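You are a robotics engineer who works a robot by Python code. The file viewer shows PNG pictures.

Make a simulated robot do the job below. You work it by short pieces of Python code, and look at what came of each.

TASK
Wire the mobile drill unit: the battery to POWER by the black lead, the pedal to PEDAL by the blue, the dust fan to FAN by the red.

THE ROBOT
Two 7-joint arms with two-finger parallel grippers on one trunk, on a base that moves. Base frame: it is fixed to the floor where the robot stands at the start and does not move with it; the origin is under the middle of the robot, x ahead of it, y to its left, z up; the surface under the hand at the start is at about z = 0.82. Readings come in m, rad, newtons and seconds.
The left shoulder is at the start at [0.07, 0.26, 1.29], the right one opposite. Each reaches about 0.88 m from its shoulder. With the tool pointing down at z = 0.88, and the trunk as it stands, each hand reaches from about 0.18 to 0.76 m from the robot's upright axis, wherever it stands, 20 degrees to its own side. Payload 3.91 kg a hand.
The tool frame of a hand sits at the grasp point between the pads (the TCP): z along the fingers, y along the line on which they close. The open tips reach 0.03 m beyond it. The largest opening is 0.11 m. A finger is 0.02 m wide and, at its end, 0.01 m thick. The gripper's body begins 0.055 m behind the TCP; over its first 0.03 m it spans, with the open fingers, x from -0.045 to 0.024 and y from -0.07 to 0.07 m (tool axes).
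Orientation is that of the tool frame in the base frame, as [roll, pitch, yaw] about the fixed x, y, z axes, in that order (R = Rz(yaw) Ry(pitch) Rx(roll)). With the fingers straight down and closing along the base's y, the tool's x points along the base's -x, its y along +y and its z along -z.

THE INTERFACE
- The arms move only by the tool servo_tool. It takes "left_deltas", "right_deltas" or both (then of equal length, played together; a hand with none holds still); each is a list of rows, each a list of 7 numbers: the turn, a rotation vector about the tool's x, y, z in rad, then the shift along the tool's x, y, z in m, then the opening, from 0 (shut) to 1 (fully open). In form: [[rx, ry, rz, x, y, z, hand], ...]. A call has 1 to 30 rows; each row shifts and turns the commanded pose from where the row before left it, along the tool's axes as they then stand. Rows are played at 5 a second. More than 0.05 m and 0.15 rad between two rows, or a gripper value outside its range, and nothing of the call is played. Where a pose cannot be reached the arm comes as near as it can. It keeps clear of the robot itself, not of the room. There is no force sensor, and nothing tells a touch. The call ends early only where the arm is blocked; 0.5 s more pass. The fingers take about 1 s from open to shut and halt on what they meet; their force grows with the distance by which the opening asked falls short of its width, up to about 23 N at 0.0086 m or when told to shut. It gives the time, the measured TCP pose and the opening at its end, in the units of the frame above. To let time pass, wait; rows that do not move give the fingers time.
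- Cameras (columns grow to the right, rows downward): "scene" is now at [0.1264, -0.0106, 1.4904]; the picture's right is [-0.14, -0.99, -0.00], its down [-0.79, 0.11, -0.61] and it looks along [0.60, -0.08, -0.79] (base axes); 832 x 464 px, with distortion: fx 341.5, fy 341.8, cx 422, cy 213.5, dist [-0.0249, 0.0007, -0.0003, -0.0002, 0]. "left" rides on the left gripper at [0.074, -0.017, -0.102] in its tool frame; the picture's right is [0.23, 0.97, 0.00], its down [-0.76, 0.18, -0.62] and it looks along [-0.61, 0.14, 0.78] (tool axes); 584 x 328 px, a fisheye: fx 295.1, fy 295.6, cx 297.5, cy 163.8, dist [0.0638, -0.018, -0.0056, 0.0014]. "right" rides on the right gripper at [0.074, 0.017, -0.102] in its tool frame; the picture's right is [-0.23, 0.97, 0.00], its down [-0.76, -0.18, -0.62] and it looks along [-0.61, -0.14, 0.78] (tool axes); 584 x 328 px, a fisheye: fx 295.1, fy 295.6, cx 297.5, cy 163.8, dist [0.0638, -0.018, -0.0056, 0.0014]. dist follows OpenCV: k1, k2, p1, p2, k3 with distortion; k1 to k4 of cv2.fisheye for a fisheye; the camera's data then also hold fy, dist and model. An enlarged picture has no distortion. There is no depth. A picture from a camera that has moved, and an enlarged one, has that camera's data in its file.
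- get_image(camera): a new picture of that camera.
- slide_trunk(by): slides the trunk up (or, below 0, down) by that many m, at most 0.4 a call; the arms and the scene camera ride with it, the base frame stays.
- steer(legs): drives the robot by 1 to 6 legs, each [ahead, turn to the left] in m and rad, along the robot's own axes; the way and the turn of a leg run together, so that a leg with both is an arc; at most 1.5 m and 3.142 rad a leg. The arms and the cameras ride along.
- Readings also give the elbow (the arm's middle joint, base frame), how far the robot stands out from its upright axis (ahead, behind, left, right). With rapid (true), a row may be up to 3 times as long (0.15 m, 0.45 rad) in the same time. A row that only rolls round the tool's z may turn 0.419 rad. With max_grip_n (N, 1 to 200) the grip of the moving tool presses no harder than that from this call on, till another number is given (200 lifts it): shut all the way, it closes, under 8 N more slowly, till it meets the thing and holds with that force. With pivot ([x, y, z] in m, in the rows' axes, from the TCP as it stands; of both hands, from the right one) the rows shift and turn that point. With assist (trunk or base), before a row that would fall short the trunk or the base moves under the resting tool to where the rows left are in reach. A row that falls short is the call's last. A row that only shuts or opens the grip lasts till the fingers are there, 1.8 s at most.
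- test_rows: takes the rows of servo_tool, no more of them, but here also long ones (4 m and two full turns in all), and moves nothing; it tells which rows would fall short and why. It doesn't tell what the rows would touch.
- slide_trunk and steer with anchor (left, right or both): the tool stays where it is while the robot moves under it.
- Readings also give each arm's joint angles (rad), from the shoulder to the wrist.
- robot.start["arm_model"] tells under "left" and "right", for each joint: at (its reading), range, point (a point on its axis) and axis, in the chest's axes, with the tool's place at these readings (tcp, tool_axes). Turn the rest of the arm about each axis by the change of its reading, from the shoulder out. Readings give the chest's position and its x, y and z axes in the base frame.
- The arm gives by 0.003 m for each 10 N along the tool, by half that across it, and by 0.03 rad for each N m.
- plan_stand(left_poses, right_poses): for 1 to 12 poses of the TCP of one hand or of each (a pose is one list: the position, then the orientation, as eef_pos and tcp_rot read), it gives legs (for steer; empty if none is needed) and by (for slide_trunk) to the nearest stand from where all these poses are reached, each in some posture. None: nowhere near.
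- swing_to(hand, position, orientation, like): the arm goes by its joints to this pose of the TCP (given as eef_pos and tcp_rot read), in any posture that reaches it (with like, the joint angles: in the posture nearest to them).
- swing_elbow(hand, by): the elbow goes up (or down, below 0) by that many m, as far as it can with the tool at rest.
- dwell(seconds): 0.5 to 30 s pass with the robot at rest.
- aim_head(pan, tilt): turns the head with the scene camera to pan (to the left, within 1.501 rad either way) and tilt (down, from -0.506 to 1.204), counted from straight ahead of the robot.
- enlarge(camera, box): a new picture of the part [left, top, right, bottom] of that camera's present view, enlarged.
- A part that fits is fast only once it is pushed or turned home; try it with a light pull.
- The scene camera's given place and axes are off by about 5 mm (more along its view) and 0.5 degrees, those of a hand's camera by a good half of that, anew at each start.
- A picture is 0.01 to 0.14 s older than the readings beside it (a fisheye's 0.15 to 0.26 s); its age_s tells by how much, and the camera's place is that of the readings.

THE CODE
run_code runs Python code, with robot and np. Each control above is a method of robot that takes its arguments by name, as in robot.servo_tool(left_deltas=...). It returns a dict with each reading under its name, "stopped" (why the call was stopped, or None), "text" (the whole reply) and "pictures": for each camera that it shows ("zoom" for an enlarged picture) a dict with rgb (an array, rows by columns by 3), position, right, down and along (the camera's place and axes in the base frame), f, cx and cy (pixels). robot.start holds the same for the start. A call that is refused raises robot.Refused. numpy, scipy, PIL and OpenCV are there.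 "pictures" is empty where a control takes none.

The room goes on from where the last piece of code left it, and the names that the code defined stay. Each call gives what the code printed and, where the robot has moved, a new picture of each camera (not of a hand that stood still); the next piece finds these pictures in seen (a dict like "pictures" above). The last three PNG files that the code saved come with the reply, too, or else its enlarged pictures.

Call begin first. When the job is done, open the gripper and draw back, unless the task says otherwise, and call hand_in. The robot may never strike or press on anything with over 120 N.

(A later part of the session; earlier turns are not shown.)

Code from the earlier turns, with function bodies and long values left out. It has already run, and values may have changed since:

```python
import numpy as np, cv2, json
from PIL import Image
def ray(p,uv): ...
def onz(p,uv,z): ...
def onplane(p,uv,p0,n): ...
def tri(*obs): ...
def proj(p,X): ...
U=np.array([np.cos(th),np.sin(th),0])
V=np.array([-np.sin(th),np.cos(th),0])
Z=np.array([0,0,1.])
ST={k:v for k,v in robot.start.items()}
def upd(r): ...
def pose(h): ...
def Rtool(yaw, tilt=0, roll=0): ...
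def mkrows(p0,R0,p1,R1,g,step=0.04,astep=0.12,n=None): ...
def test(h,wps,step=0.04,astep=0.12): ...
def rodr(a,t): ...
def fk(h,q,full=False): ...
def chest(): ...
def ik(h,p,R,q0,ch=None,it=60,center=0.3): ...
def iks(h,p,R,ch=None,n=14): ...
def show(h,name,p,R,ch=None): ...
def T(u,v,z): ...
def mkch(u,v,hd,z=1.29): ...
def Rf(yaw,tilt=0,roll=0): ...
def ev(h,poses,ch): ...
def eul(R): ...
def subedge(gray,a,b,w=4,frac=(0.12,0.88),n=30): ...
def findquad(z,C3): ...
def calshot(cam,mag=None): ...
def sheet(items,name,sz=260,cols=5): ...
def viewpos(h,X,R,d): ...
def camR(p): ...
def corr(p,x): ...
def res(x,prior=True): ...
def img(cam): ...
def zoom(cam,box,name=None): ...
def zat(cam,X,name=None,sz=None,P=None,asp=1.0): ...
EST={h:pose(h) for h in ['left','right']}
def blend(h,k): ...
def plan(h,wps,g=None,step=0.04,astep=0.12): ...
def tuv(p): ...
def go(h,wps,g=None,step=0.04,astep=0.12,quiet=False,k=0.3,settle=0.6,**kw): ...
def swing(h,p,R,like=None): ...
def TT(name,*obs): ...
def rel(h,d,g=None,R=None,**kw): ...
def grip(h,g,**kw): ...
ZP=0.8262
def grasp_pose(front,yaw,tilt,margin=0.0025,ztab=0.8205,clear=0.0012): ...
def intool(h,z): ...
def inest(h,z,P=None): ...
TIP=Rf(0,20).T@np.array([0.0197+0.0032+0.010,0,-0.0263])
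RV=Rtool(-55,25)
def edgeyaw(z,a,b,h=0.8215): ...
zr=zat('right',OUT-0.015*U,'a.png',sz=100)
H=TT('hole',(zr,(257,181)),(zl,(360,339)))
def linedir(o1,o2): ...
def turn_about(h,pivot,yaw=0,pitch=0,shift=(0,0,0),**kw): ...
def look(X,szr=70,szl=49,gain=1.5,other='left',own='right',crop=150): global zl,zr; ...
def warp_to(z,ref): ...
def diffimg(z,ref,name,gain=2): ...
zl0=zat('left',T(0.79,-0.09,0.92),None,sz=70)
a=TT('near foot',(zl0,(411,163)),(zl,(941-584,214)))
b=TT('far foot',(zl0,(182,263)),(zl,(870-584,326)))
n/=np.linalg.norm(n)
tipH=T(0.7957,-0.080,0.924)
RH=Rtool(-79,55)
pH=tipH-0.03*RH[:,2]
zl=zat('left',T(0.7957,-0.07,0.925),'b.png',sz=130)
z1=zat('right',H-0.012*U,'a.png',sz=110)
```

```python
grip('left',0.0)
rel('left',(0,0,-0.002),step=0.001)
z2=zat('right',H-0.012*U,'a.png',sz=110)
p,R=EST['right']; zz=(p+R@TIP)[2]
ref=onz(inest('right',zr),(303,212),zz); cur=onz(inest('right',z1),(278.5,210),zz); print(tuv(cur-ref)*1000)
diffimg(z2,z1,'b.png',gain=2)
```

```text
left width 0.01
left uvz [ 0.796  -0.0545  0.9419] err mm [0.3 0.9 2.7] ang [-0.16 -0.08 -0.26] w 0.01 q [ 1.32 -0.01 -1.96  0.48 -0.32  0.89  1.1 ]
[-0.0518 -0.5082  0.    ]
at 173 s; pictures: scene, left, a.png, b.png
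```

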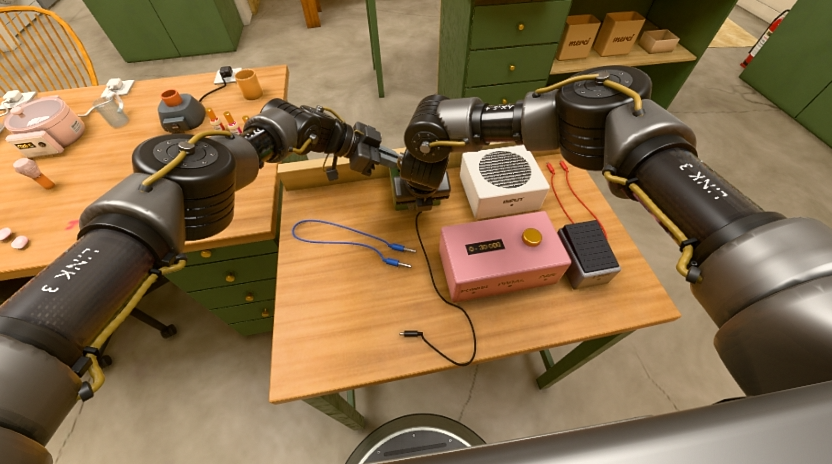

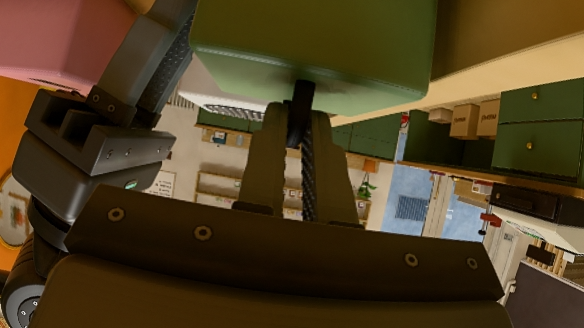

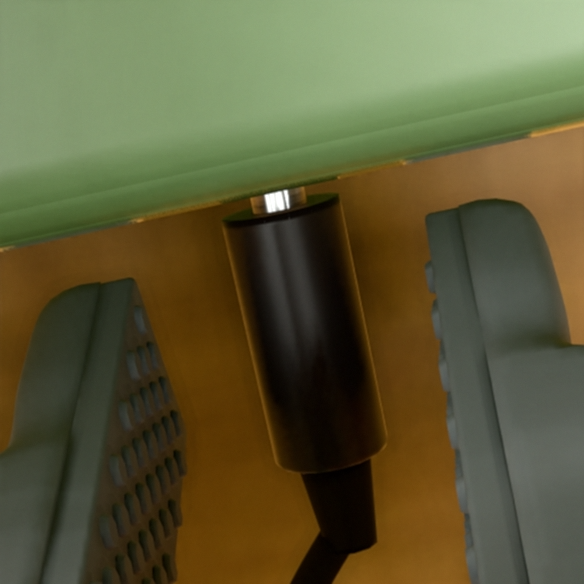

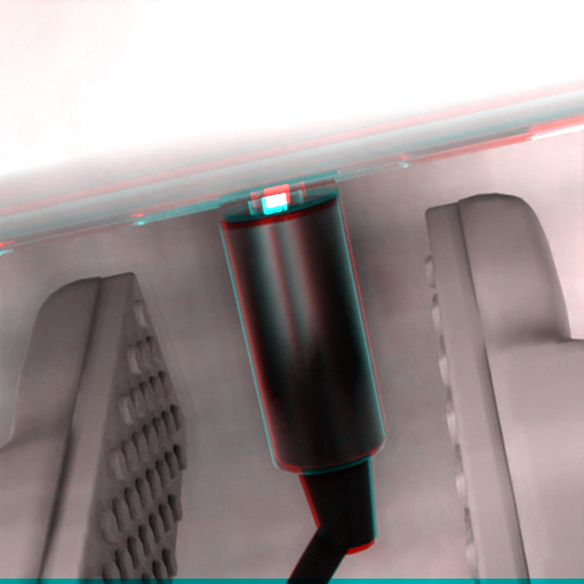

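```python
rel('right',(0,-0.0006,0),settle=0.5)
grip('right',0.0)
FIX=[262,60,322,120]
def strip(zs,name,gain=1.4,sz=390):
    Image.fromarray(np.hstack([cv2.resize(np.clip(z['rgb']*gain,0,255).astype(np.uint8),(sz,sz),interpolation=cv2.INTER_AREA) for z in zs])).save(name)
FIX=[265,68,325,128]
L=[zoom('right',FIX)]
for i in range(3):
    rel('right',(0.002,0,0),step=0.001,settle=0.6); print('   left',tuv(pose('left')[0]))
    L.append(zoom('right',FIX))
strip(L,'a.png')
```

```text
right uvz [ 0.7121 -0.0994  0.8861] err mm [-2.  -0.8 -0.6] ang [ 0.07 -0.1   0.19] w 0.0279 q [ 1.42  0.13 -1.88  1.3  -1.07 -0.37 -0.45]
right width 0.0108
right uvz [ 0.7123 -0.0992  0.8869] err mm [-3.8 -0.6  0.2] ang [-0.04  0.23  0.17] w 0.0108 q [ 1.42  0.13 -1.87  1.29 -1.08 -0.37 -0.45]
   left [ 0.796  -0.0545  0.9419]
right uvz [ 0.7143 -0.0983  0.8877] err mm [-3.8  0.2  1. ] ang [-0.18  0.37  0.13] w 0.0108 q [ 1.42  0.12 -1.87  1.28 -1.08 -0.36 -0.46]
   left [ 0.797  -0.0526  0.9406]
right uvz [ 0.7155 -0.0996  0.8871] err mm [-4.6 -1.   0.4] ang [-0.19  0.43  0.25] w 0.0108 q [ 1.42  0.12 -1.87  1.27 -1.07 -0.35 -0.47]
   left [ 0.7972 -0.0524  0.9406]
at 179 s; pictures: scene, right, a.png
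```

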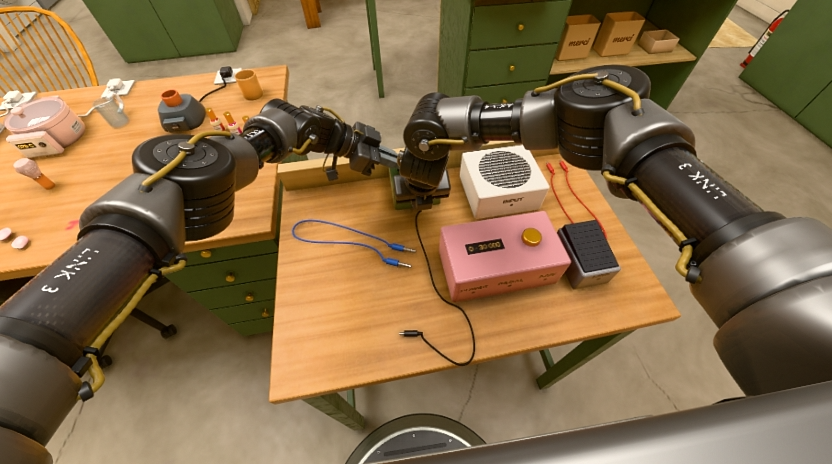

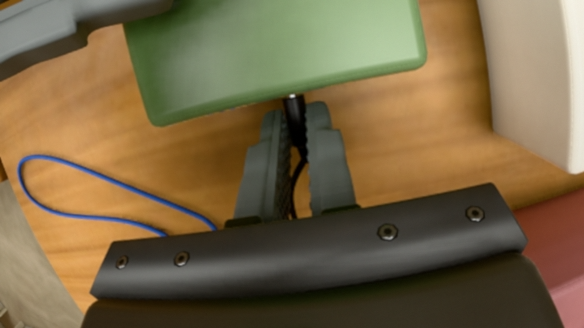

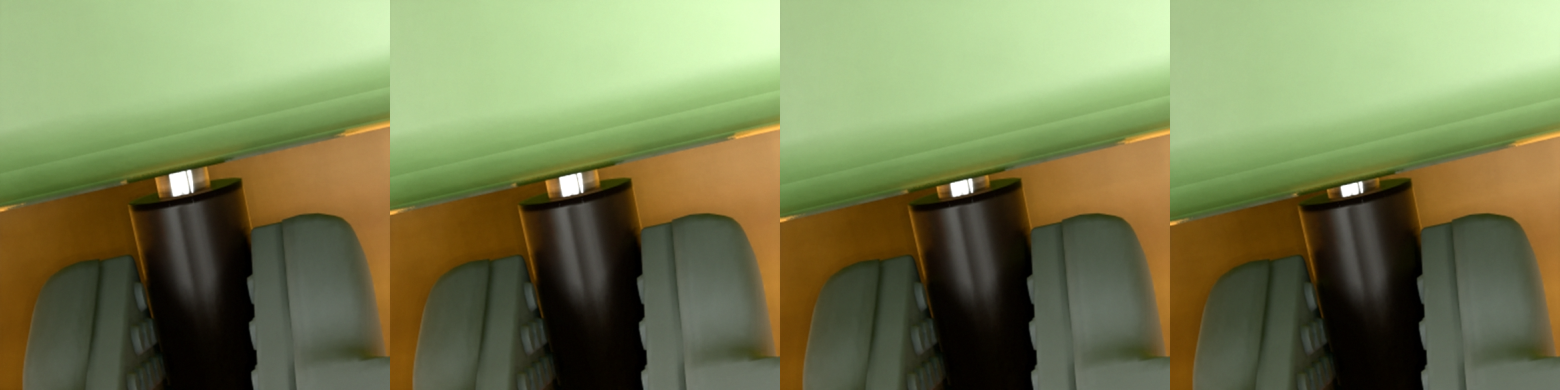

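```python
L=[L[-1]]
for i in range(3):
    rel('right',(0.002,0,0),step=0.001,settle=0.6); print('   left',tuv(pose('left')[0]))
    L.append(zoom('right',FIX))
strip(L,'a.png')
```

```text
right uvz [ 0.7168 -0.0992  0.8876] err mm [-5.3 -0.6  0.9] ang [-0.04  0.23  0.23] w 0.0108 q [ 1.42  0.12 -1.88  1.26 -1.07 -0.35 -0.48]
   left [ 0.7976 -0.0538  0.9415]
right uvz [ 0.7194 -0.0998  0.886 ] err mm [-4.7 -1.2 -0.7] ang [-0.1   0.22  0.21] w 0.0108 q [ 1.42  0.12 -1.88  1.25 -1.07 -0.35 -0.48]
   left [ 0.7977 -0.0538  0.9415]
right uvz [ 0.7199 -0.0994  0.8872] err mm [-6.2 -0.8  0.5] ang [-0.35  0.69  0.21] w 0.0108 q [ 1.43  0.11 -1.88  1.24 -1.07 -0.34 -0.49]
   left [ 0.7986 -0.0528  0.9409]
at 183 s; pictures: scene, right, a.png
```

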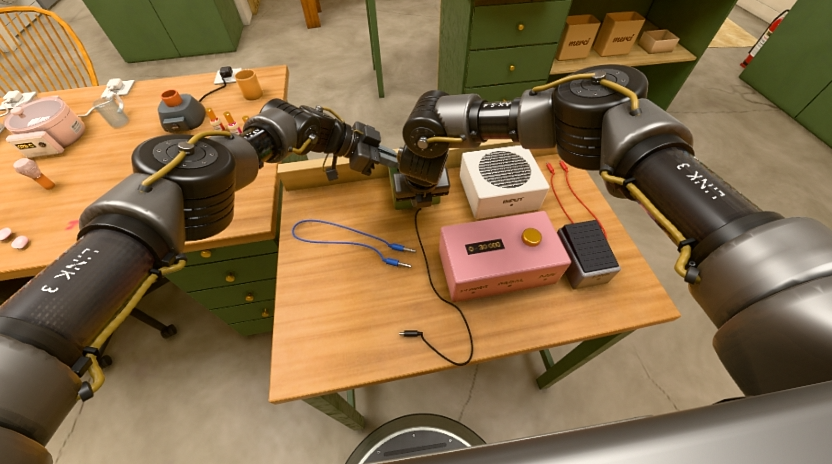

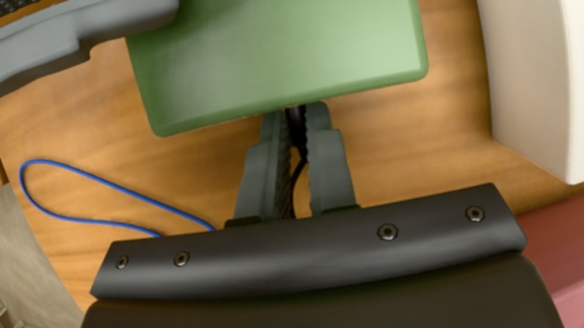

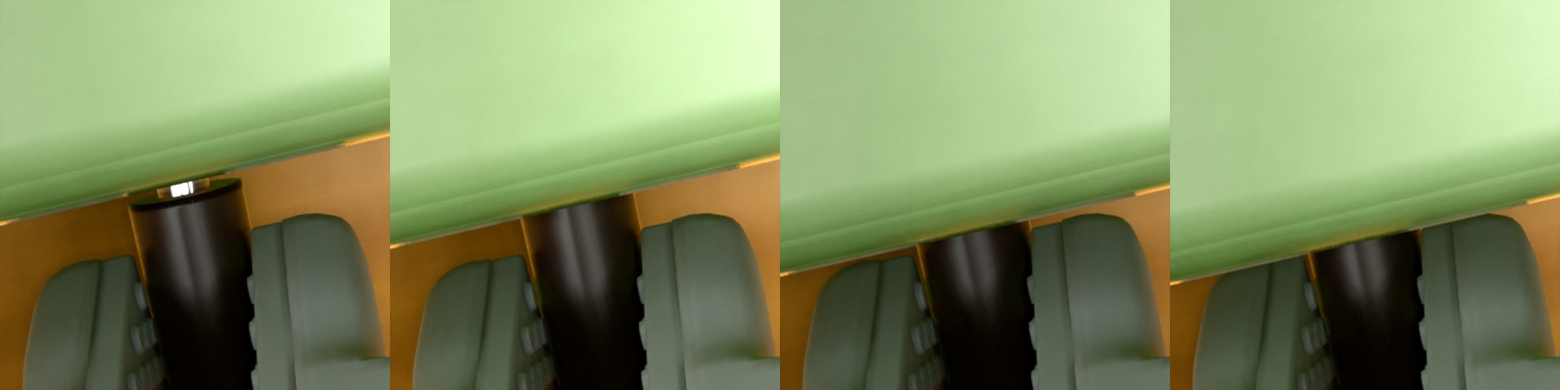

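```python
L=[L[-1]]
rel('right',(0.002,0,0),step=0.001,settle=0.6); L.append(zoom('right',FIX))
rel('right',(-0.007,0,0),step=0.002,settle=0.6); L.append(zoom('right',FIX))
rel('right',(-0.003,0,0),step=0.001,settle=0.6); L.append(zoom('right',FIX))
strip(L,'a.png')
```

```text
right uvz [ 0.7203 -0.099   0.887 ] err mm [-7.8 -0.4  0.3] ang [-0.36  0.75  0.15] w 0.0108 q [ 1.42  0.11 -1.88  1.23 -1.07 -0.33 -0.5 ]
right uvz [ 0.7216 -0.1     0.8867] err mm [ 0.6 -1.4  0. ] ang [ 0.12 -0.04  0.15] w 0.0108 q [ 1.42  0.12 -1.87  1.26 -1.06 -0.36 -0.48]
right uvz [ 0.7196 -0.0997  0.8865] err mm [ 1.6 -1.1 -0.2] ang [-0.   -0.29  0.04] w 0.0108 q [ 1.42  0.12 -1.87  1.27 -1.06 -0.37 -0.47]
at 187 s; pictures: scene, a.png
```

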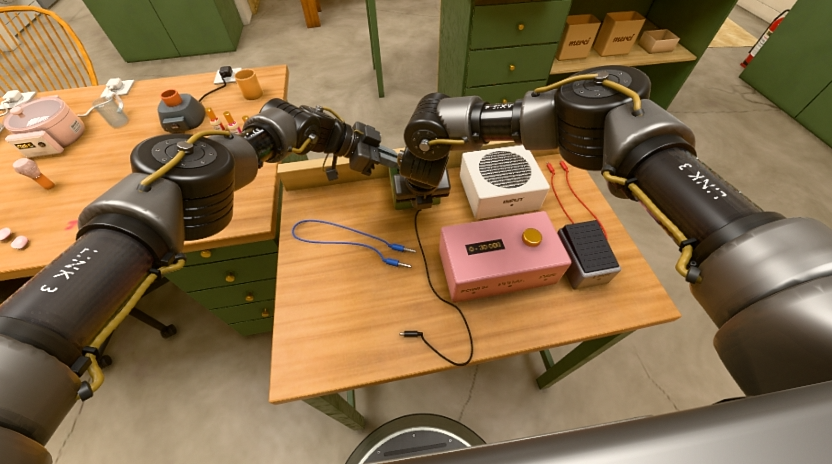

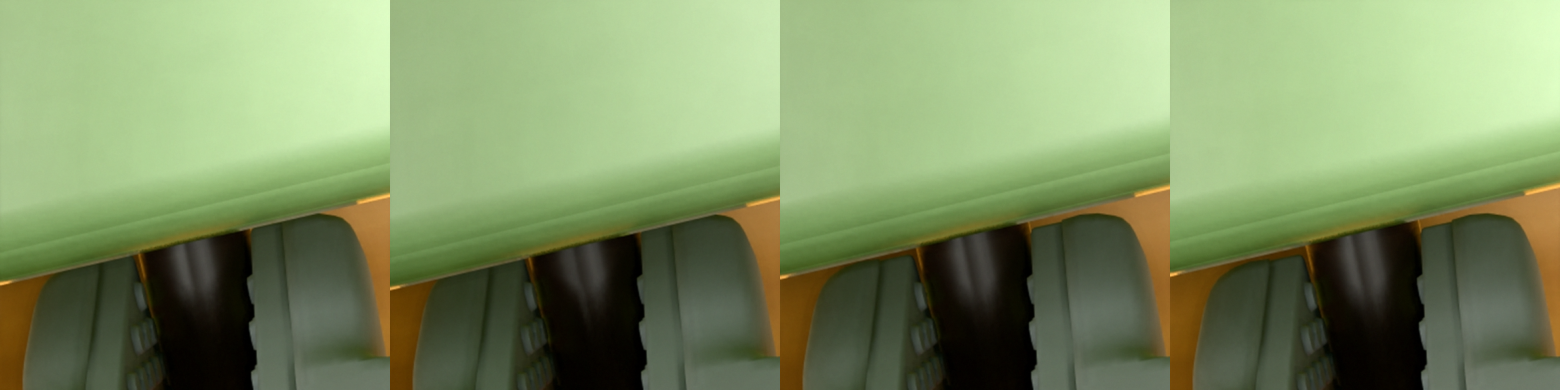

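```python
rel('right',(0.003,0,0),step=0.001,settle=0.5)
grip('right',0.28)
EST['right']=(EST['right'][0],EST['right'][1]); blend('right',0.5)
rel('right',(-0.005,0,0.03),step=0.01)
rel('right',(-0.07,-0.02,0.09),step=0.025,k=0.3)
rel('left',(0,0,0.002),step=0.001,settle=0.3)
grip('left',0.4)
p,R=EST['left']
go('left',[(p-0.08*R[:,2],R)],step=0.02)
RV=Rtool(-78,35); X=T(0.742,-0.099,0.858)
go('left',[(viewpos('left',X,RV,0.27)+0.03*Z,RV)],g=1.0)
zl=zat('left',X,None,sz=70); Image.fromarray(np.clip(zl['rgb']*1.7,0,255).astype(np.uint8)).save('a.png')
```

```text
right uvz [ 0.7198 -0.0998  0.8867] err mm [-1.2 -1.2  0. ] ang [-0.06  0.05  0.27] w 0.0108 q [ 1.42  0.12 -1.87  1.26 -1.07 -0.36 -0.48]
right width 0.0308
right uvz [ 0.7163 -0.0991  0.9168] err mm [ 1.  -0.3  0.5] ang [-0.03  0.02  0.13] w 0.0308 q [ 1.47  0.14 -1.84  1.33 -1.13 -0.35 -0.42]
right uvz [ 0.6459 -0.1181  1.0078] err mm [0.6 0.7 1.5] ang [ 0.05 -0.14 -0.02] w 0.0308 q [ 1.73  0.23 -1.91  1.82 -1.23 -0.27 -0.03]
Traceback (most recent call last):
  File "code46", line 7, in <module>
    rel('left',(0,0,0.002),step=0.001,settle=0.3)
    ~~~^^^^^^^^^^^^^^^^^^^^^^^^^^^^^^^^^^^^^^^^^^
  File "code18", line 4, in rel
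    return go(h,[(p+T(*d),R0 if R is None else R)],g=g,**kw)
  File "code14", line 33, in go
    if settle: upd(robot.dwell(seconds=settle))
                   ~~~~~~~~~~~^^^^^^^^^^^^^^^^
Refused: 0.3 is not a number from 0.5 to 30
at 195 s; pictures: scene, right
```

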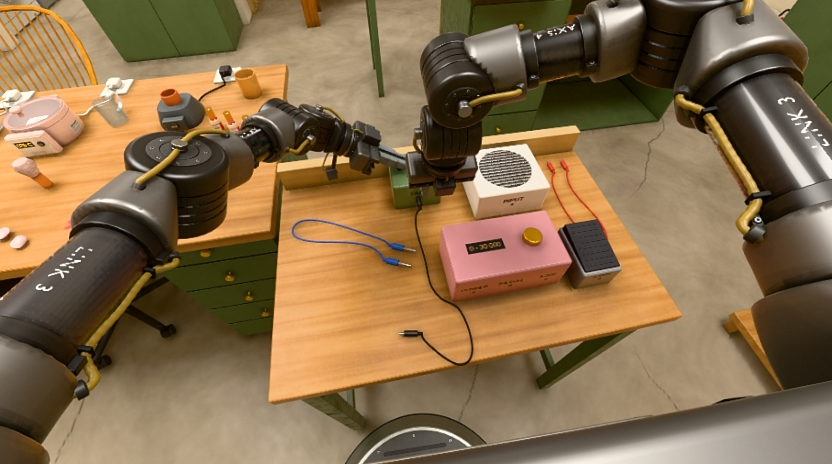

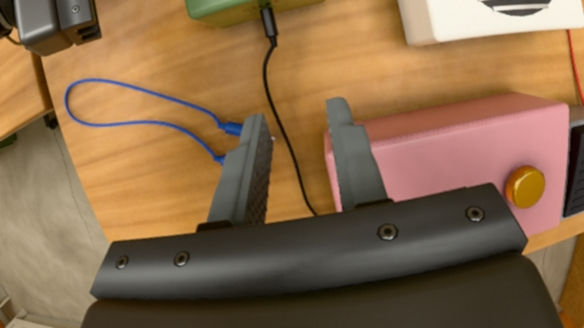

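```python
EST['left']=(EST['left'][0]+0.002*Z,EST['left'][1])
grip('left',0.4)
p,R=EST['left']
go('left',[(p-0.08*R[:,2],R)],step=0.02)
RV=Rtool(-88,35); X=T(0.742,-0.099,0.858)
pv=viewpos('left',X,RV,0.29)+0.035*Z; print(tuv(pv))
go('left',[(pv,RV)],g=0.8)
zl=zat('left',X,None,sz=70); Image.fromarray(np.clip(zl['rgb']*1.7,0,255).astype(np.uint8)).save('a.png')
```

```text
left width 0.0439
left uvz [0.795  0.0107 0.9872] err mm [-0.6  0.5  0.1] ang [-0.23 -0.03 -0.13] w 0.0439 q [ 1.44  0.23 -1.92  0.83 -0.36  0.8   1.11]
[0.7424 0.058  0.9367]
left uvz [0.7431 0.0585 0.9354] err mm [ 0.7  0.6 -1.3] ang [-0.   -0.17  0.25] w 0.0876 q [ 1.55  0.26 -2.14  1.06 -0.52  0.65  1.  ]
at 201 s; pictures: scene, left, a.png
```

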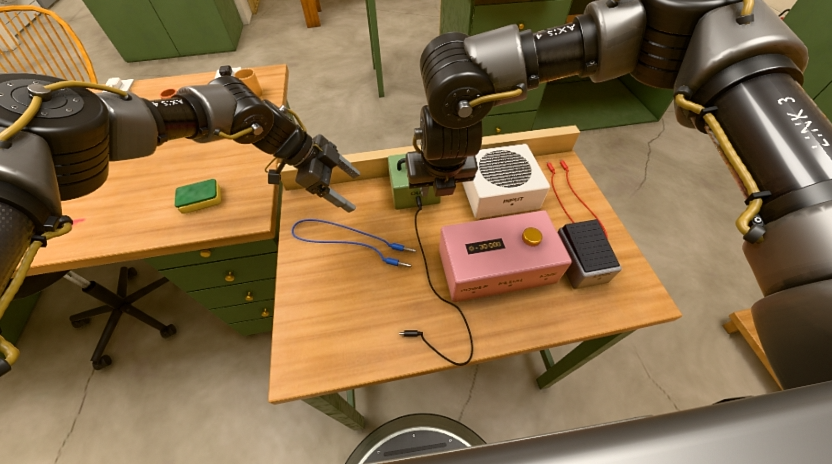

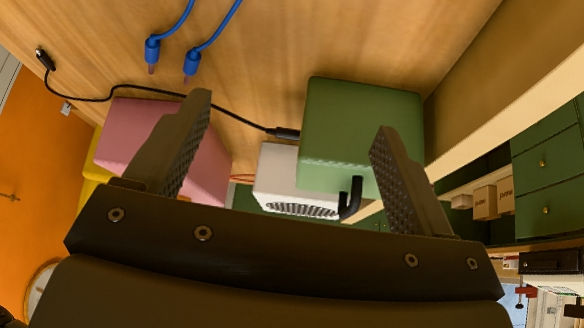

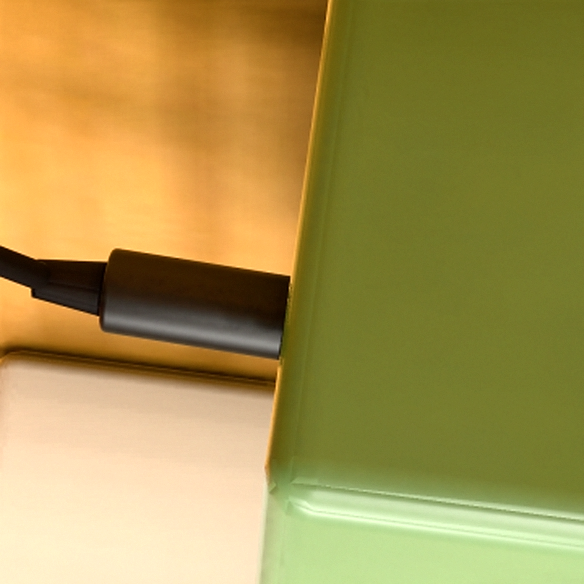

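```python
def steer(legs,**kw):
    r=upd(robot.steer(legs=legs,**kw)); upd(robot.dwell(seconds=1.0))
    for h in EST: EST[h]=pose(h)
    print('base',ST['robot x, y, heading'],tuv(np.array(ST['chest position'])))
    return r
steer([[-0.11,0]])
go('left',[(T(0.50,0.15,0.97),Rtool(-79,30))],g=1.0)
go('right',[(T(0.50,-0.2,1.04),Rf(60,20))])
zs=zat('scene',T(0.44,-0.10,0.826),'c.png',sz=140,asp=1.8)
```

```text
base [-0.0124, 0.0001, 0.151] [-0.0127  0.0002  1.2855]
left uvz [0.5004 0.1546 0.9692] err mm [ 0.4  4.6 -0.8] ang [-0.21  0.04  0.14] w 0.1097 q [ 1.71  0.69 -2.11  1.87 -0.62  0.16  1.23]
right uvz [ 0.4983 -0.1993  1.0409] err mm [-1.7  0.7  0.9] ang [ 0.19 -0.01  0.02] w 0.0308 q [ 1.79  0.65 -1.89  2.02 -1.01 -0.08 -1.11]
at 208 s; pictures: scene, right, left, c.png
```

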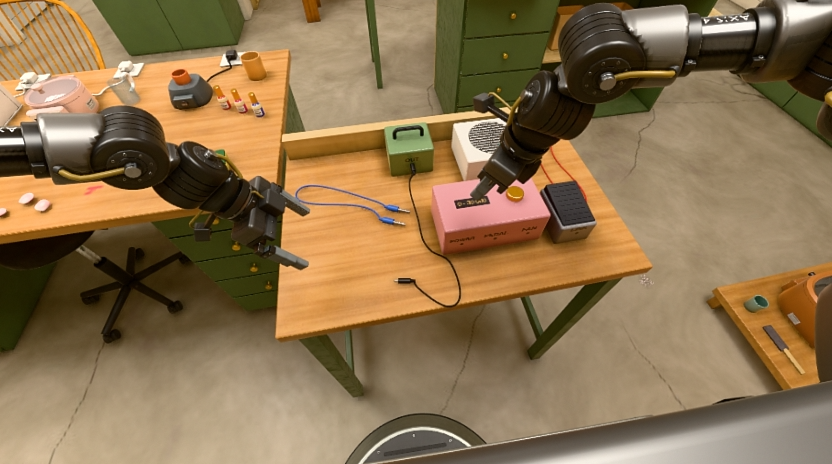

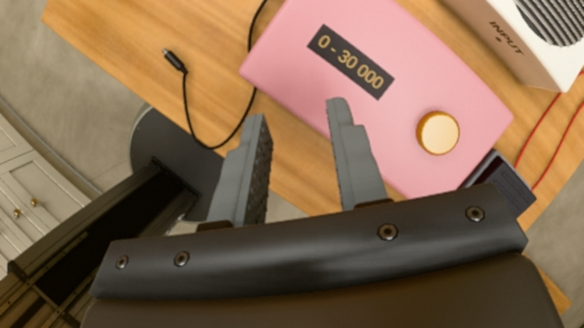

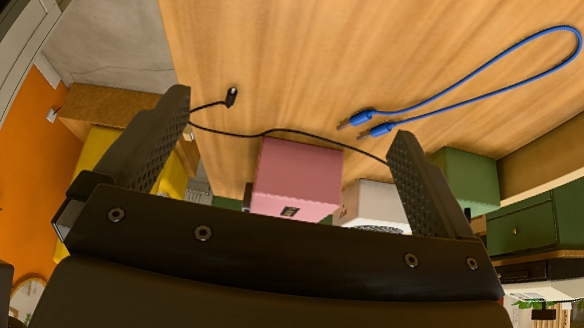

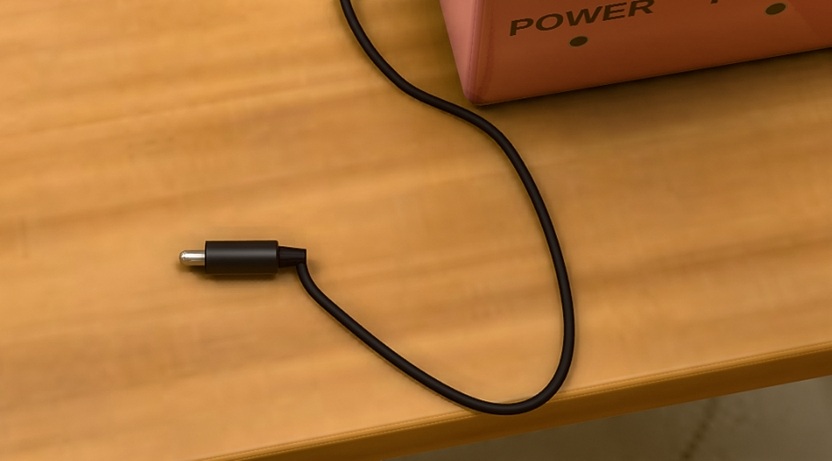

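```python
def yawof(a,b): return float(np.degrees(np.arctan2(*(a-b)[1::-1])))
f=onz(zs,(205,258),ZP); b=onz(zs,(277,257),ZP); yaw=yawof(f,b); print(tuv(f),tuv(b),yaw)
pg,Rg=grasp_pose(f,yaw,20,margin=0.004)
go('right',[(pg+0.12*Z,Rg),(pg+0.03*Z,Rg)],g=0.28)
go('right',[(pg+0.009*Z,Rg)],step=0.008)
zr=zat('right',f,'a.png',sz=110); zl=zat('left',f+0.005*Z,'b.png',sz=70)
```

```text
[ 0.4412 -0.0232  0.8262] [ 0.4371 -0.0485  0.8262] 91.73215123566888
right uvz [ 0.438  -0.0474  0.8818] err mm [ 0.5 -0.8 -1. ] ang [ 0.05 -0.03 -0.01] w 0.0308 q [ 1.45  0.27 -1.99  1.81 -0.8  -0.23 -1.58]
right uvz [ 0.437  -0.0459  0.8632] err mm [-0.4  0.7  1.4] ang [ 0.05 -0.03 -0.01] w 0.0308 q [ 1.4   0.26 -2.    1.77 -0.77 -0.25 -1.62]
at 213 s; pictures: scene, right, a.png, b.png
```

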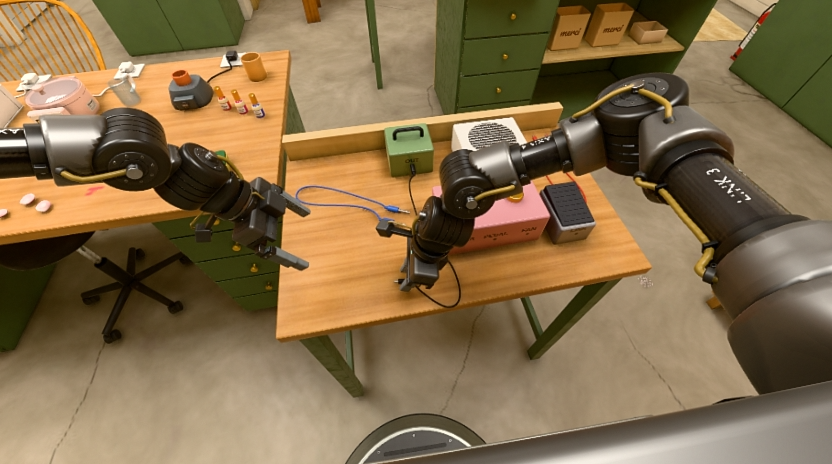

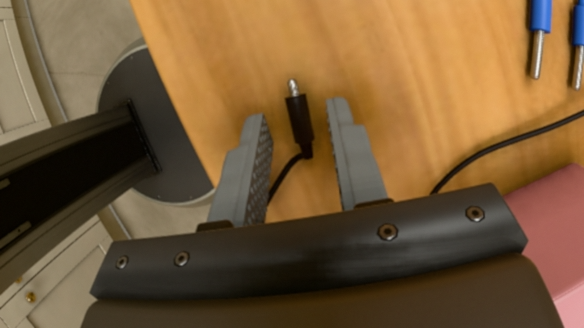

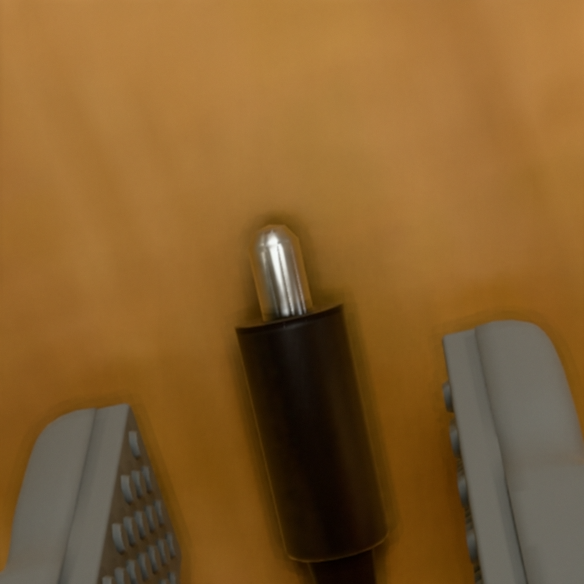

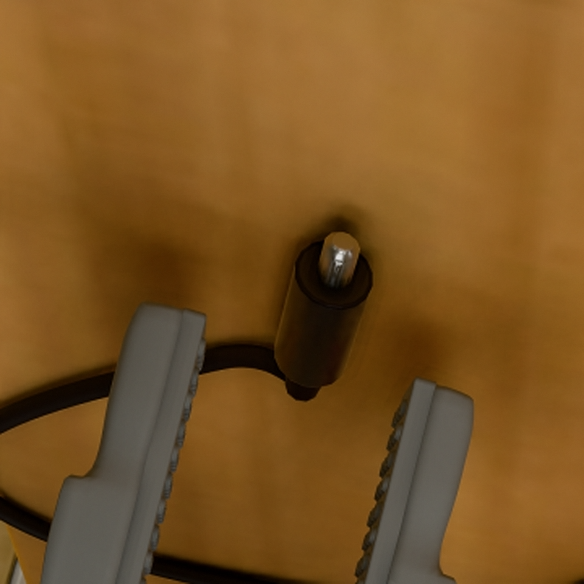

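```python
def fingers_vs(c1,c2,ff,yaw):
    dd=np.array([np.cos(np.radians(yaw)),np.sin(np.radians(yaw)),0]); ss=np.cross(Z,dd); m=(c1+c2)/2-ff
    print('corner mid rel. to plug front mm: along %.1f side %.1f z %.1f'%(m@dd*1e3,m@ss*1e3,m[2]*1e3)); return m,dd,ss
c1=TT('c1',(zr,(129,405)),(zl,(205,315))); c2=TT('c2',(zr,(444,337)),(zl,(414,379))); ff=TT('front',(zr,(289,316)),(zl,(333,274)))
m,dd,ss=fingers_vs(c1,c2,ff,yaw)
p,R=EST['right']
dz=m[2]-0.0021
go('right',[(p-dz*Z-(m@ss+0.0003)*ss+(-0.004-m@dd)*dd,R)],step=0.004,k=0)
grip('right',0.0)
rel('right',(0,0,0.025),step=0.008)
zr=zoom('right',FIX,'a.png')
```

```text
c1 uvz [ 0.4249 -0.0258  0.8354] [0.0018, 0.0018]
c2 uvz [ 0.4568 -0.0309  0.8357] [0.0015, 0.0015]
front uvz [ 0.4421 -0.0241  0.8246] [0.0017, 0.0017]
corner mid rel. to plug front mm: along -4.4 side 0.6 z 11.0
right uvz [ 0.4392 -0.0465  0.8522] err mm [ 1.  -0.4 -1.1] ang [ 0.04 -0.02 -0.01] w 0.0308 q [ 1.39  0.26 -2.01  1.75 -0.76 -0.25 -1.64]
right width 0.0109
right uvz [ 0.4396 -0.0481  0.8776] err mm [ 1.4 -2.  -0.7] ang [ 0.04 -0.02 -0.01] w 0.0109 q [ 1.45  0.27 -2.01  1.8  -0.78 -0.23 -1.59]
at 218 s; pictures: scene, right, a.png
```

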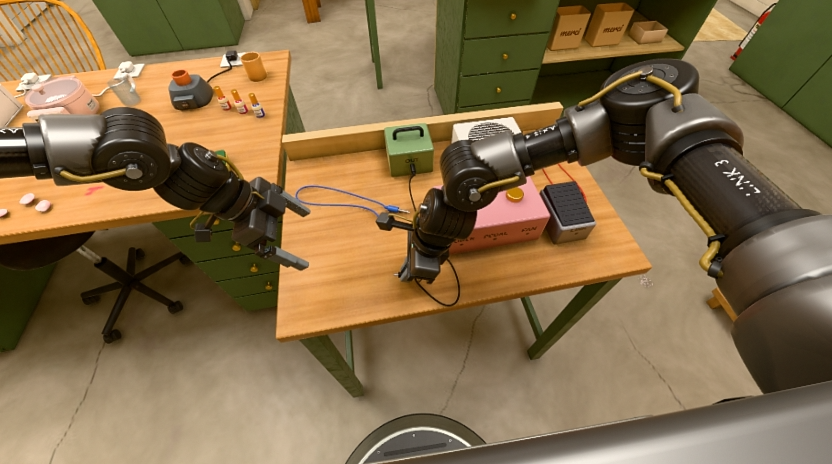

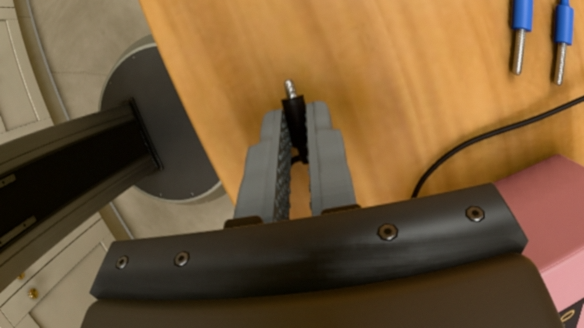

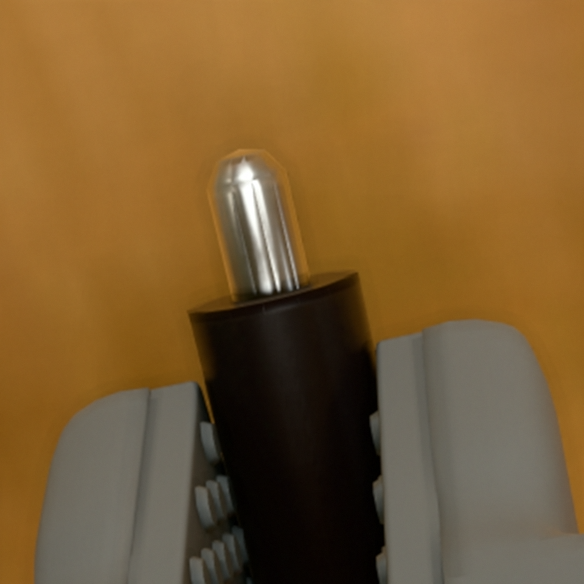

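```python
TIP=np.array([0.0210,0,0.0360])
POW=onplane(zs,(578.5,41.5),T(0.4885,0,0),U); print(tuv(POW))
POW=T(0.4885,-0.168,0.857)
Ri=Rf(11.9,20); ppre=POW-0.028*U-Ri@TIP
print(ik('right',ppre,Ri,[1.4,0.3,-2,2,-1,-0.7,0.2]))
go('right',[(T(0.425,-0.07,0.895),Rf(50,20)),(T(0.425,-0.11,0.90),Ri),(ppre+0.012*Z,Ri),(ppre,Ri)],step=0.012,astep=0.07)
RV=Rtool(-60,25); pv=viewpos('left',POW,RV,0.33)+0.02*Z; print(tuv(pv),ik('left',pv,RV,ST['left_joint angles']))
go('left',[(pv,RV)])
zr=zat('right',POW-0.017*U,'a.png',sz=105); zl=zat('left',POW-0.03*U,None,sz=65)
def save(z,name,gain=1.5,k=1): Image.fromarray(cv2.resize(np.clip(z['rgb']*gain,0,255).astype(np.uint8),None,fx=k,fy=k,interpolation=cv2.INTER_CUBIC)).save(name)
save(zl,'b.png',k=2)
```

```text
[ 0.4885 -0.1686  0.8555]
(array([ 1.52  ,  0.3125, -2.1385,  2.0771, -1.1   , -0.6623,  0.0875]), np.float64(3.7036369537659287e-16), array([1.447 , 0.7139, 0.4271, 0.4362, 0.3661, 1.3449, 2.9144]))
right uvz [ 0.4304 -0.1679  0.8825] err mm [ 1.9  0.6 -1.1] ang [-0.1   0.04  0.04] w 0.0109 q [ 1.47  0.34 -2.06  2.07 -1.16 -0.68  0.06]
[ 0.4016 -0.0071  0.9651] (array([ 1.5738,  0.2507, -1.9082,  2.1118, -0.8978, -0.4104,  2.0952]), np.float64(3.1514043488593604e-16), array([1.3932, 0.6521, 0.6575, 0.4015, 0.5683, 1.5967, 0.9068]))
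left uvz [ 0.3989 -0.0072  0.9679] err mm [-2.7 -0.   2.8] ang [ 0.13 -0.08 -0.07] w 0.1097 q [ 1.67  0.22 -2.01  2.14 -0.8  -0.39  2.14]
at 227 s; pictures: scene, right, left, a.png, b.png
```

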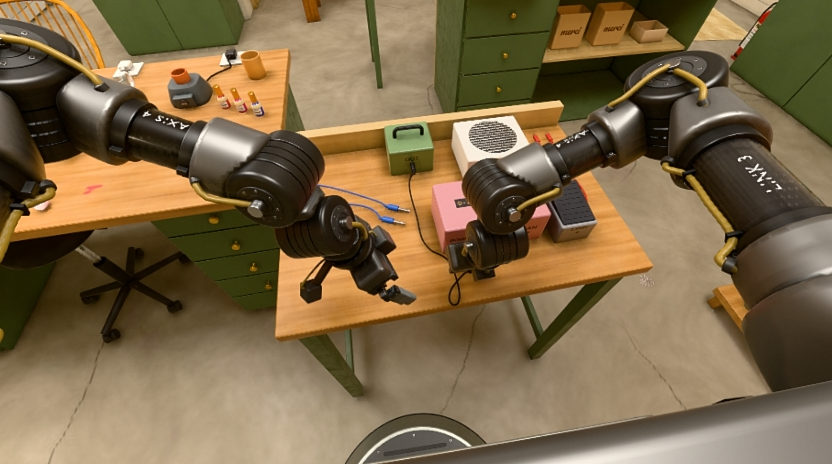

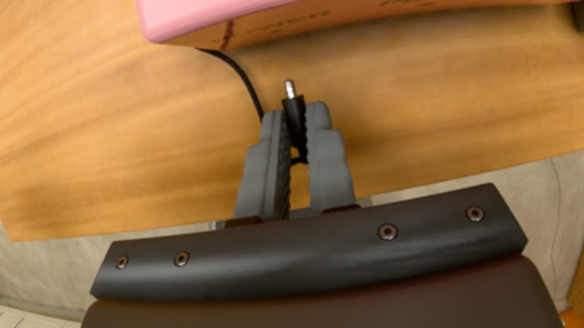

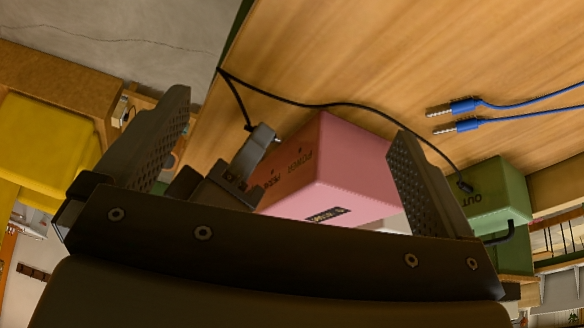

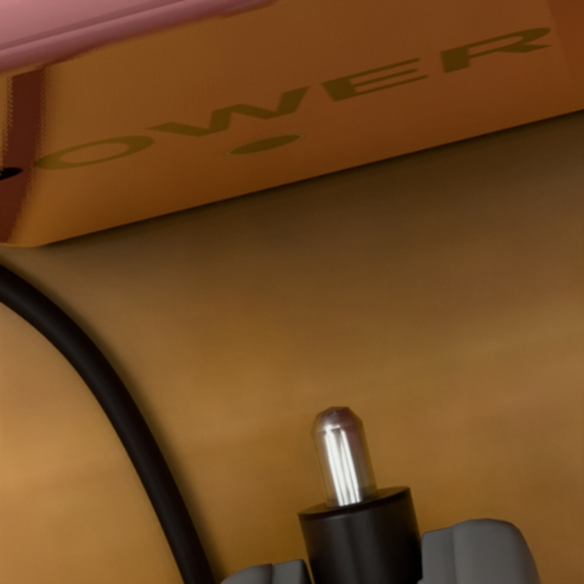

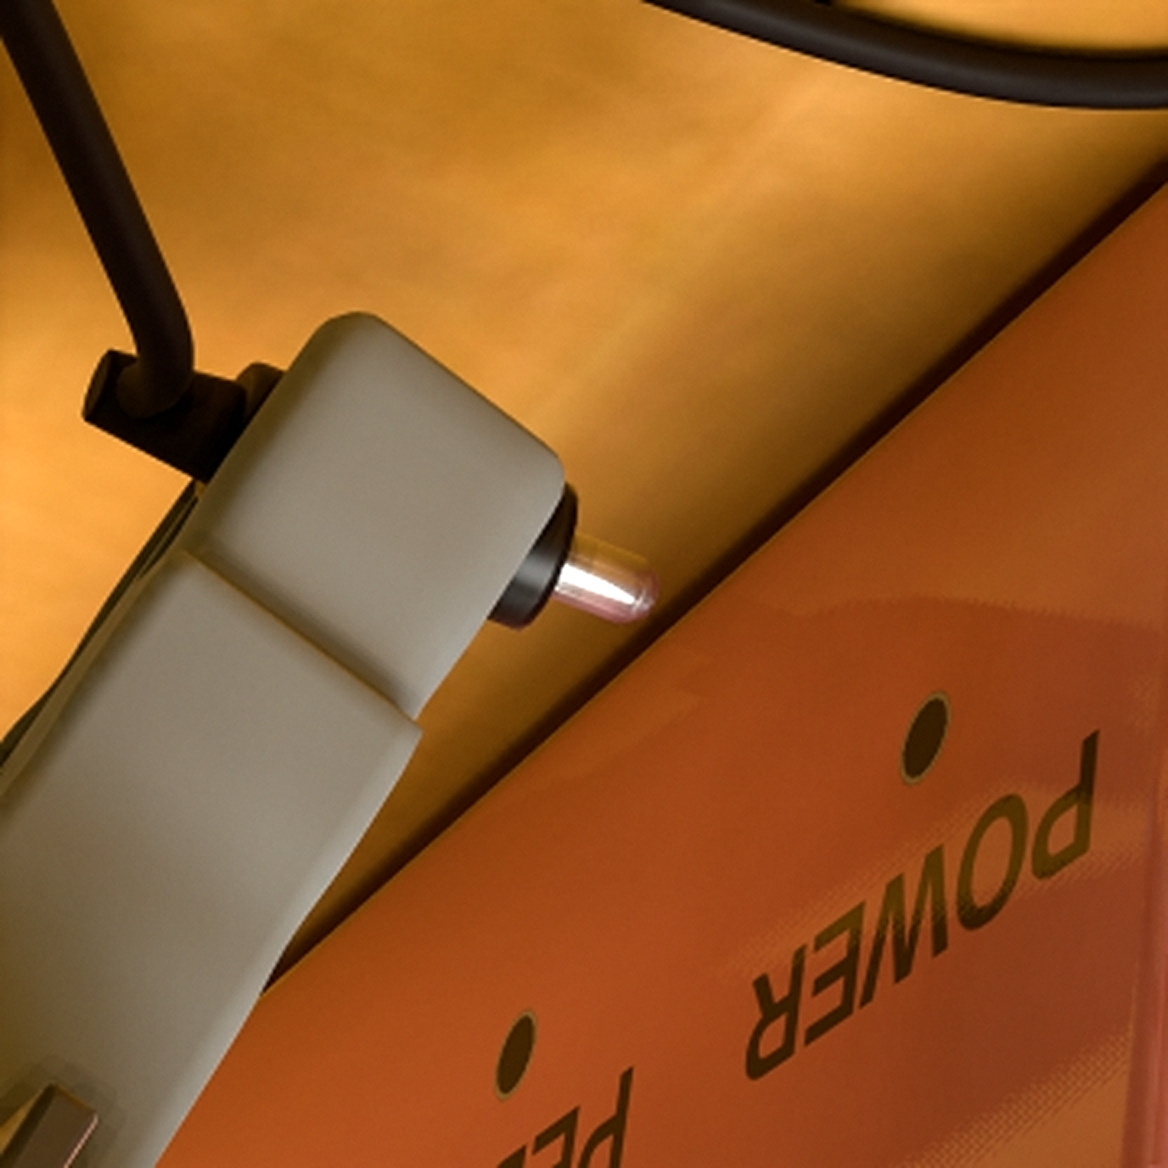

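```python
def h2(p): return (p[0]/2,p[1]/2)
H=TT('hole',(zr,(265,144.5)),(zl,h2((926,738)))); tp=TT('tip',(zr,(335,408)),(zl,h2((652,599))))
off=tuv(H-tp); print('offset',off*1000)
d,yw,pt=linedir((zr,(335,408),(355,500)),(zl,h2((652,599)),h2((100,386)))); print(yw,pt)
print(edgeyaw(zr,(50,244),(583,109)),edgeyaw(zl,h2((1165,180)),h2((265,993))))
print('PEDAL',tuv(onplane(zl,h2((516,1055)),H,np.array([np.cos(.207),np.sin(.207),0]))))
```

```text
hole uvz [ 0.487  -0.1679  0.8597] [0.0008, 0.0008]
tip uvz [ 0.4628 -0.169   0.856 ] [0.001, 0.001]
offset [24.2508  1.0835  3.7153]
11.731166506132936 1.2085084495048561
(array([ 0.4865, -0.1354,  0.8215]), array([ 0.4878, -0.2003,  0.8215]), np.float64(12.114376881892028)) (array([ 0.4898, -0.141 ,  0.8215]), array([ 0.4923, -0.3205,  0.8215]), np.float64(11.719189104490724))
PEDAL [ 0.4882 -0.2399  0.8602]
at 227 s; pictures: none, as the robot has not moved
```

```python
turn_about('right',tp,yaw=0.1,pitch=-pt,shift=(off[0]-0.012,off[1]-0.0002,off[2]),settle=1.0)
zr=zat('right',H-0.008*U,'a.png',sz=65); zl=zat('left',H-0.015*U,None,sz=49); save(zl,'b.png',k=2)
```

```text
right uvz [ 0.4417 -0.167   0.8872] err mm [-0.2  0.6 -0.5] ang [ 0.14 -0.22 -0.01] w 0.0109 q [ 1.49  0.35 -2.04  2.04 -1.16 -0.62  0.02]
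at 229 s; pictures: scene, right, a.png, b.png
```

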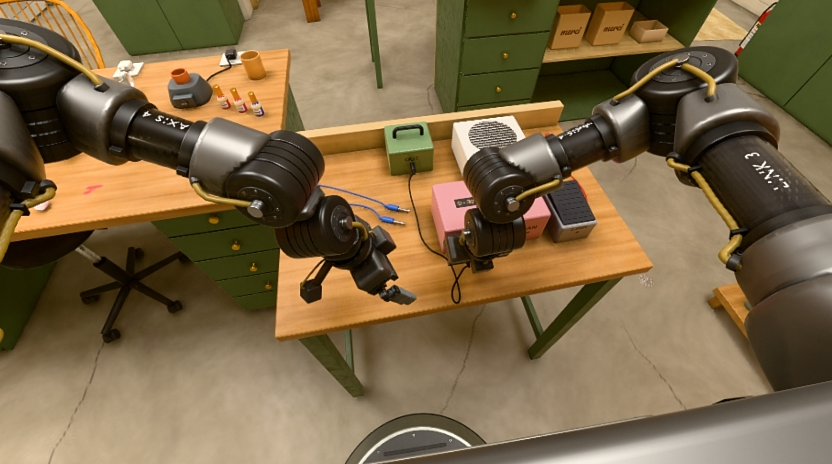

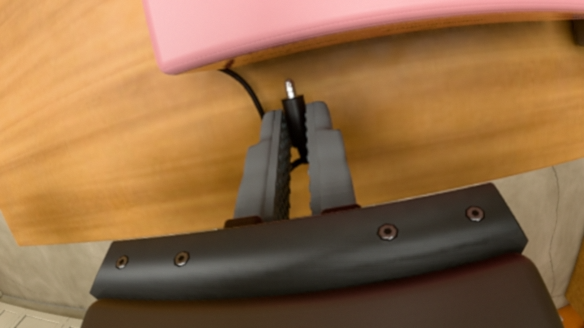

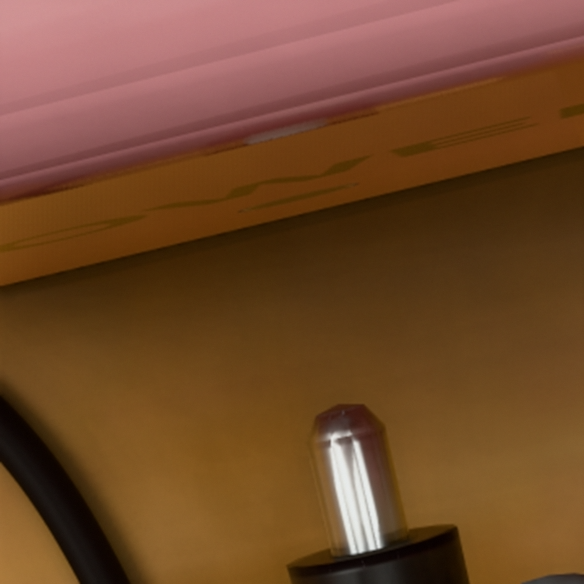

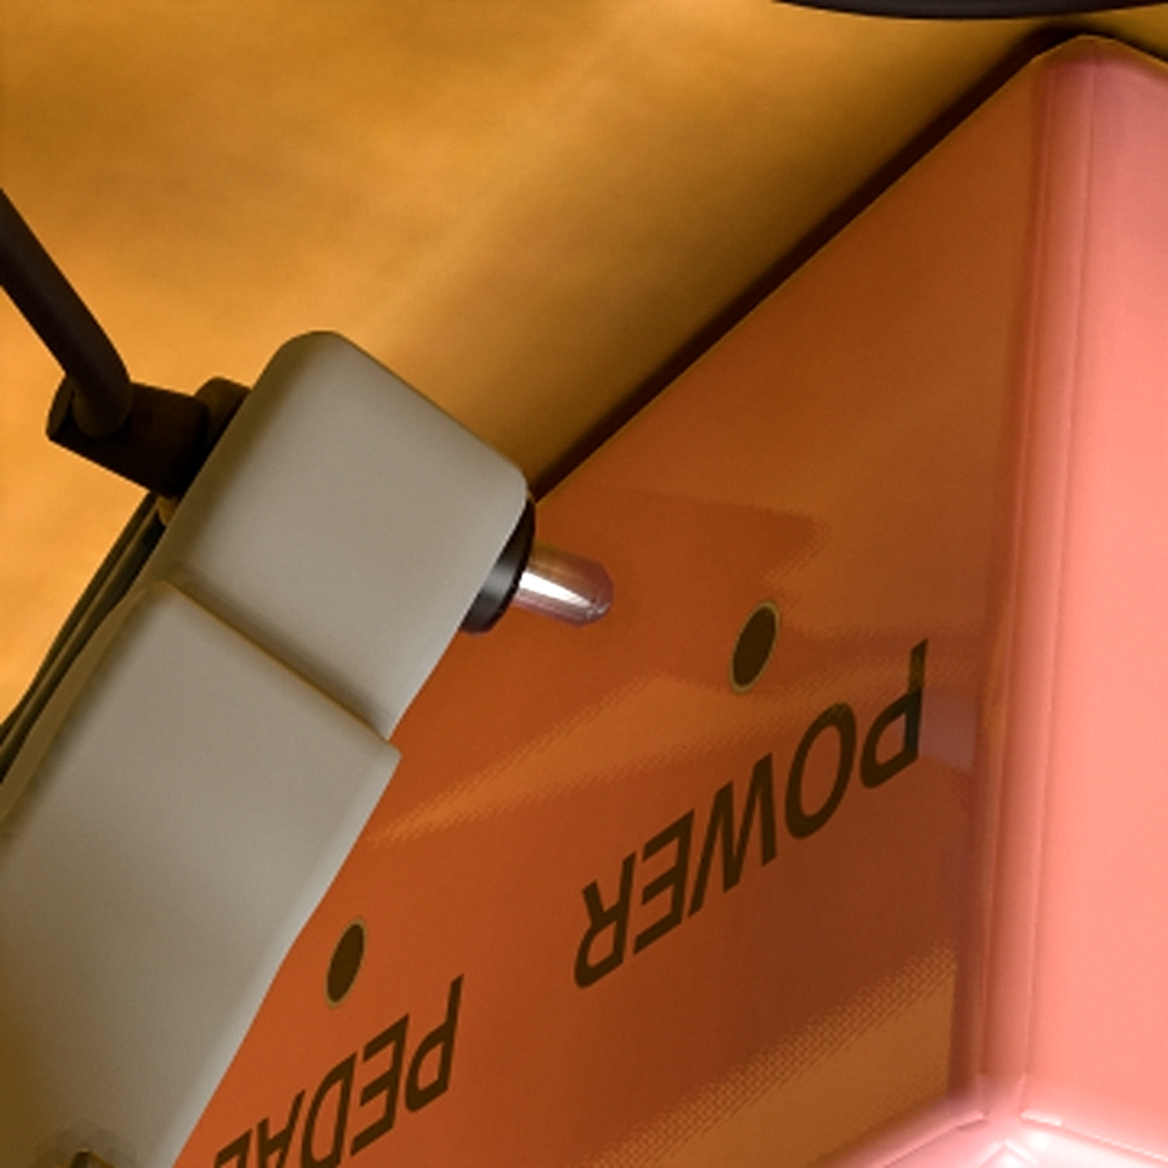

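```python
H=TT('hole',(zr,(298,198)),(zl,h2((754,646)))); tp=TT('tip',(zr,(343,406)),(zl,h2((606,598))))
off=tuv(H-tp); print('offset',off*1000)
NU=np.array([1,np.tan(np.radians(1.0)),0])
rel('right',off-0.002*NU,step=0.004,settle=0.8)
BOXL=None
def lbox(X,sz=49,cam='left'):
    c=proj(img(cam),X); return [c[0]-sz/2,c[1]-sz/2,c[0]+sz/2,c[1]+sz/2]
BOXL=lbox(H-0.008*U)
LL=[zoom('left',BOXL)]; L=[zoom('right',FIX)]
rel('right',0.006*NU,step=0.0015,settle=0.8)
LL.append(zoom('left',BOXL)); L.append(zoom('right',FIX))
strip(LL,'a.png',sz=584); strip(L,'b.png')
```

```text
hole uvz [ 0.4865 -0.169   0.8595] [0.0012, 0.0012]
tip uvz [ 0.4734 -0.1692  0.8601] [0.0012, 0.0012]
offset [13.0912  0.219  -0.5292]
right uvz [ 0.4525 -0.1669  0.8862] err mm [-0.5  0.5 -1. ] ang [ 0.14 -0.22 -0.01] w 0.0109 q [ 1.49  0.35 -2.03  2.   -1.14 -0.6  -0.02]
right uvz [ 0.4564 -0.1687  0.8865] err mm [-2.5 -1.4 -0.7] ang [ 0.   -0.14 -0.05] w 0.0109 q [ 1.49  0.36 -2.03  1.98 -1.14 -0.58 -0.04]
at 232 s; pictures: scene, right, a.png, b.png
```

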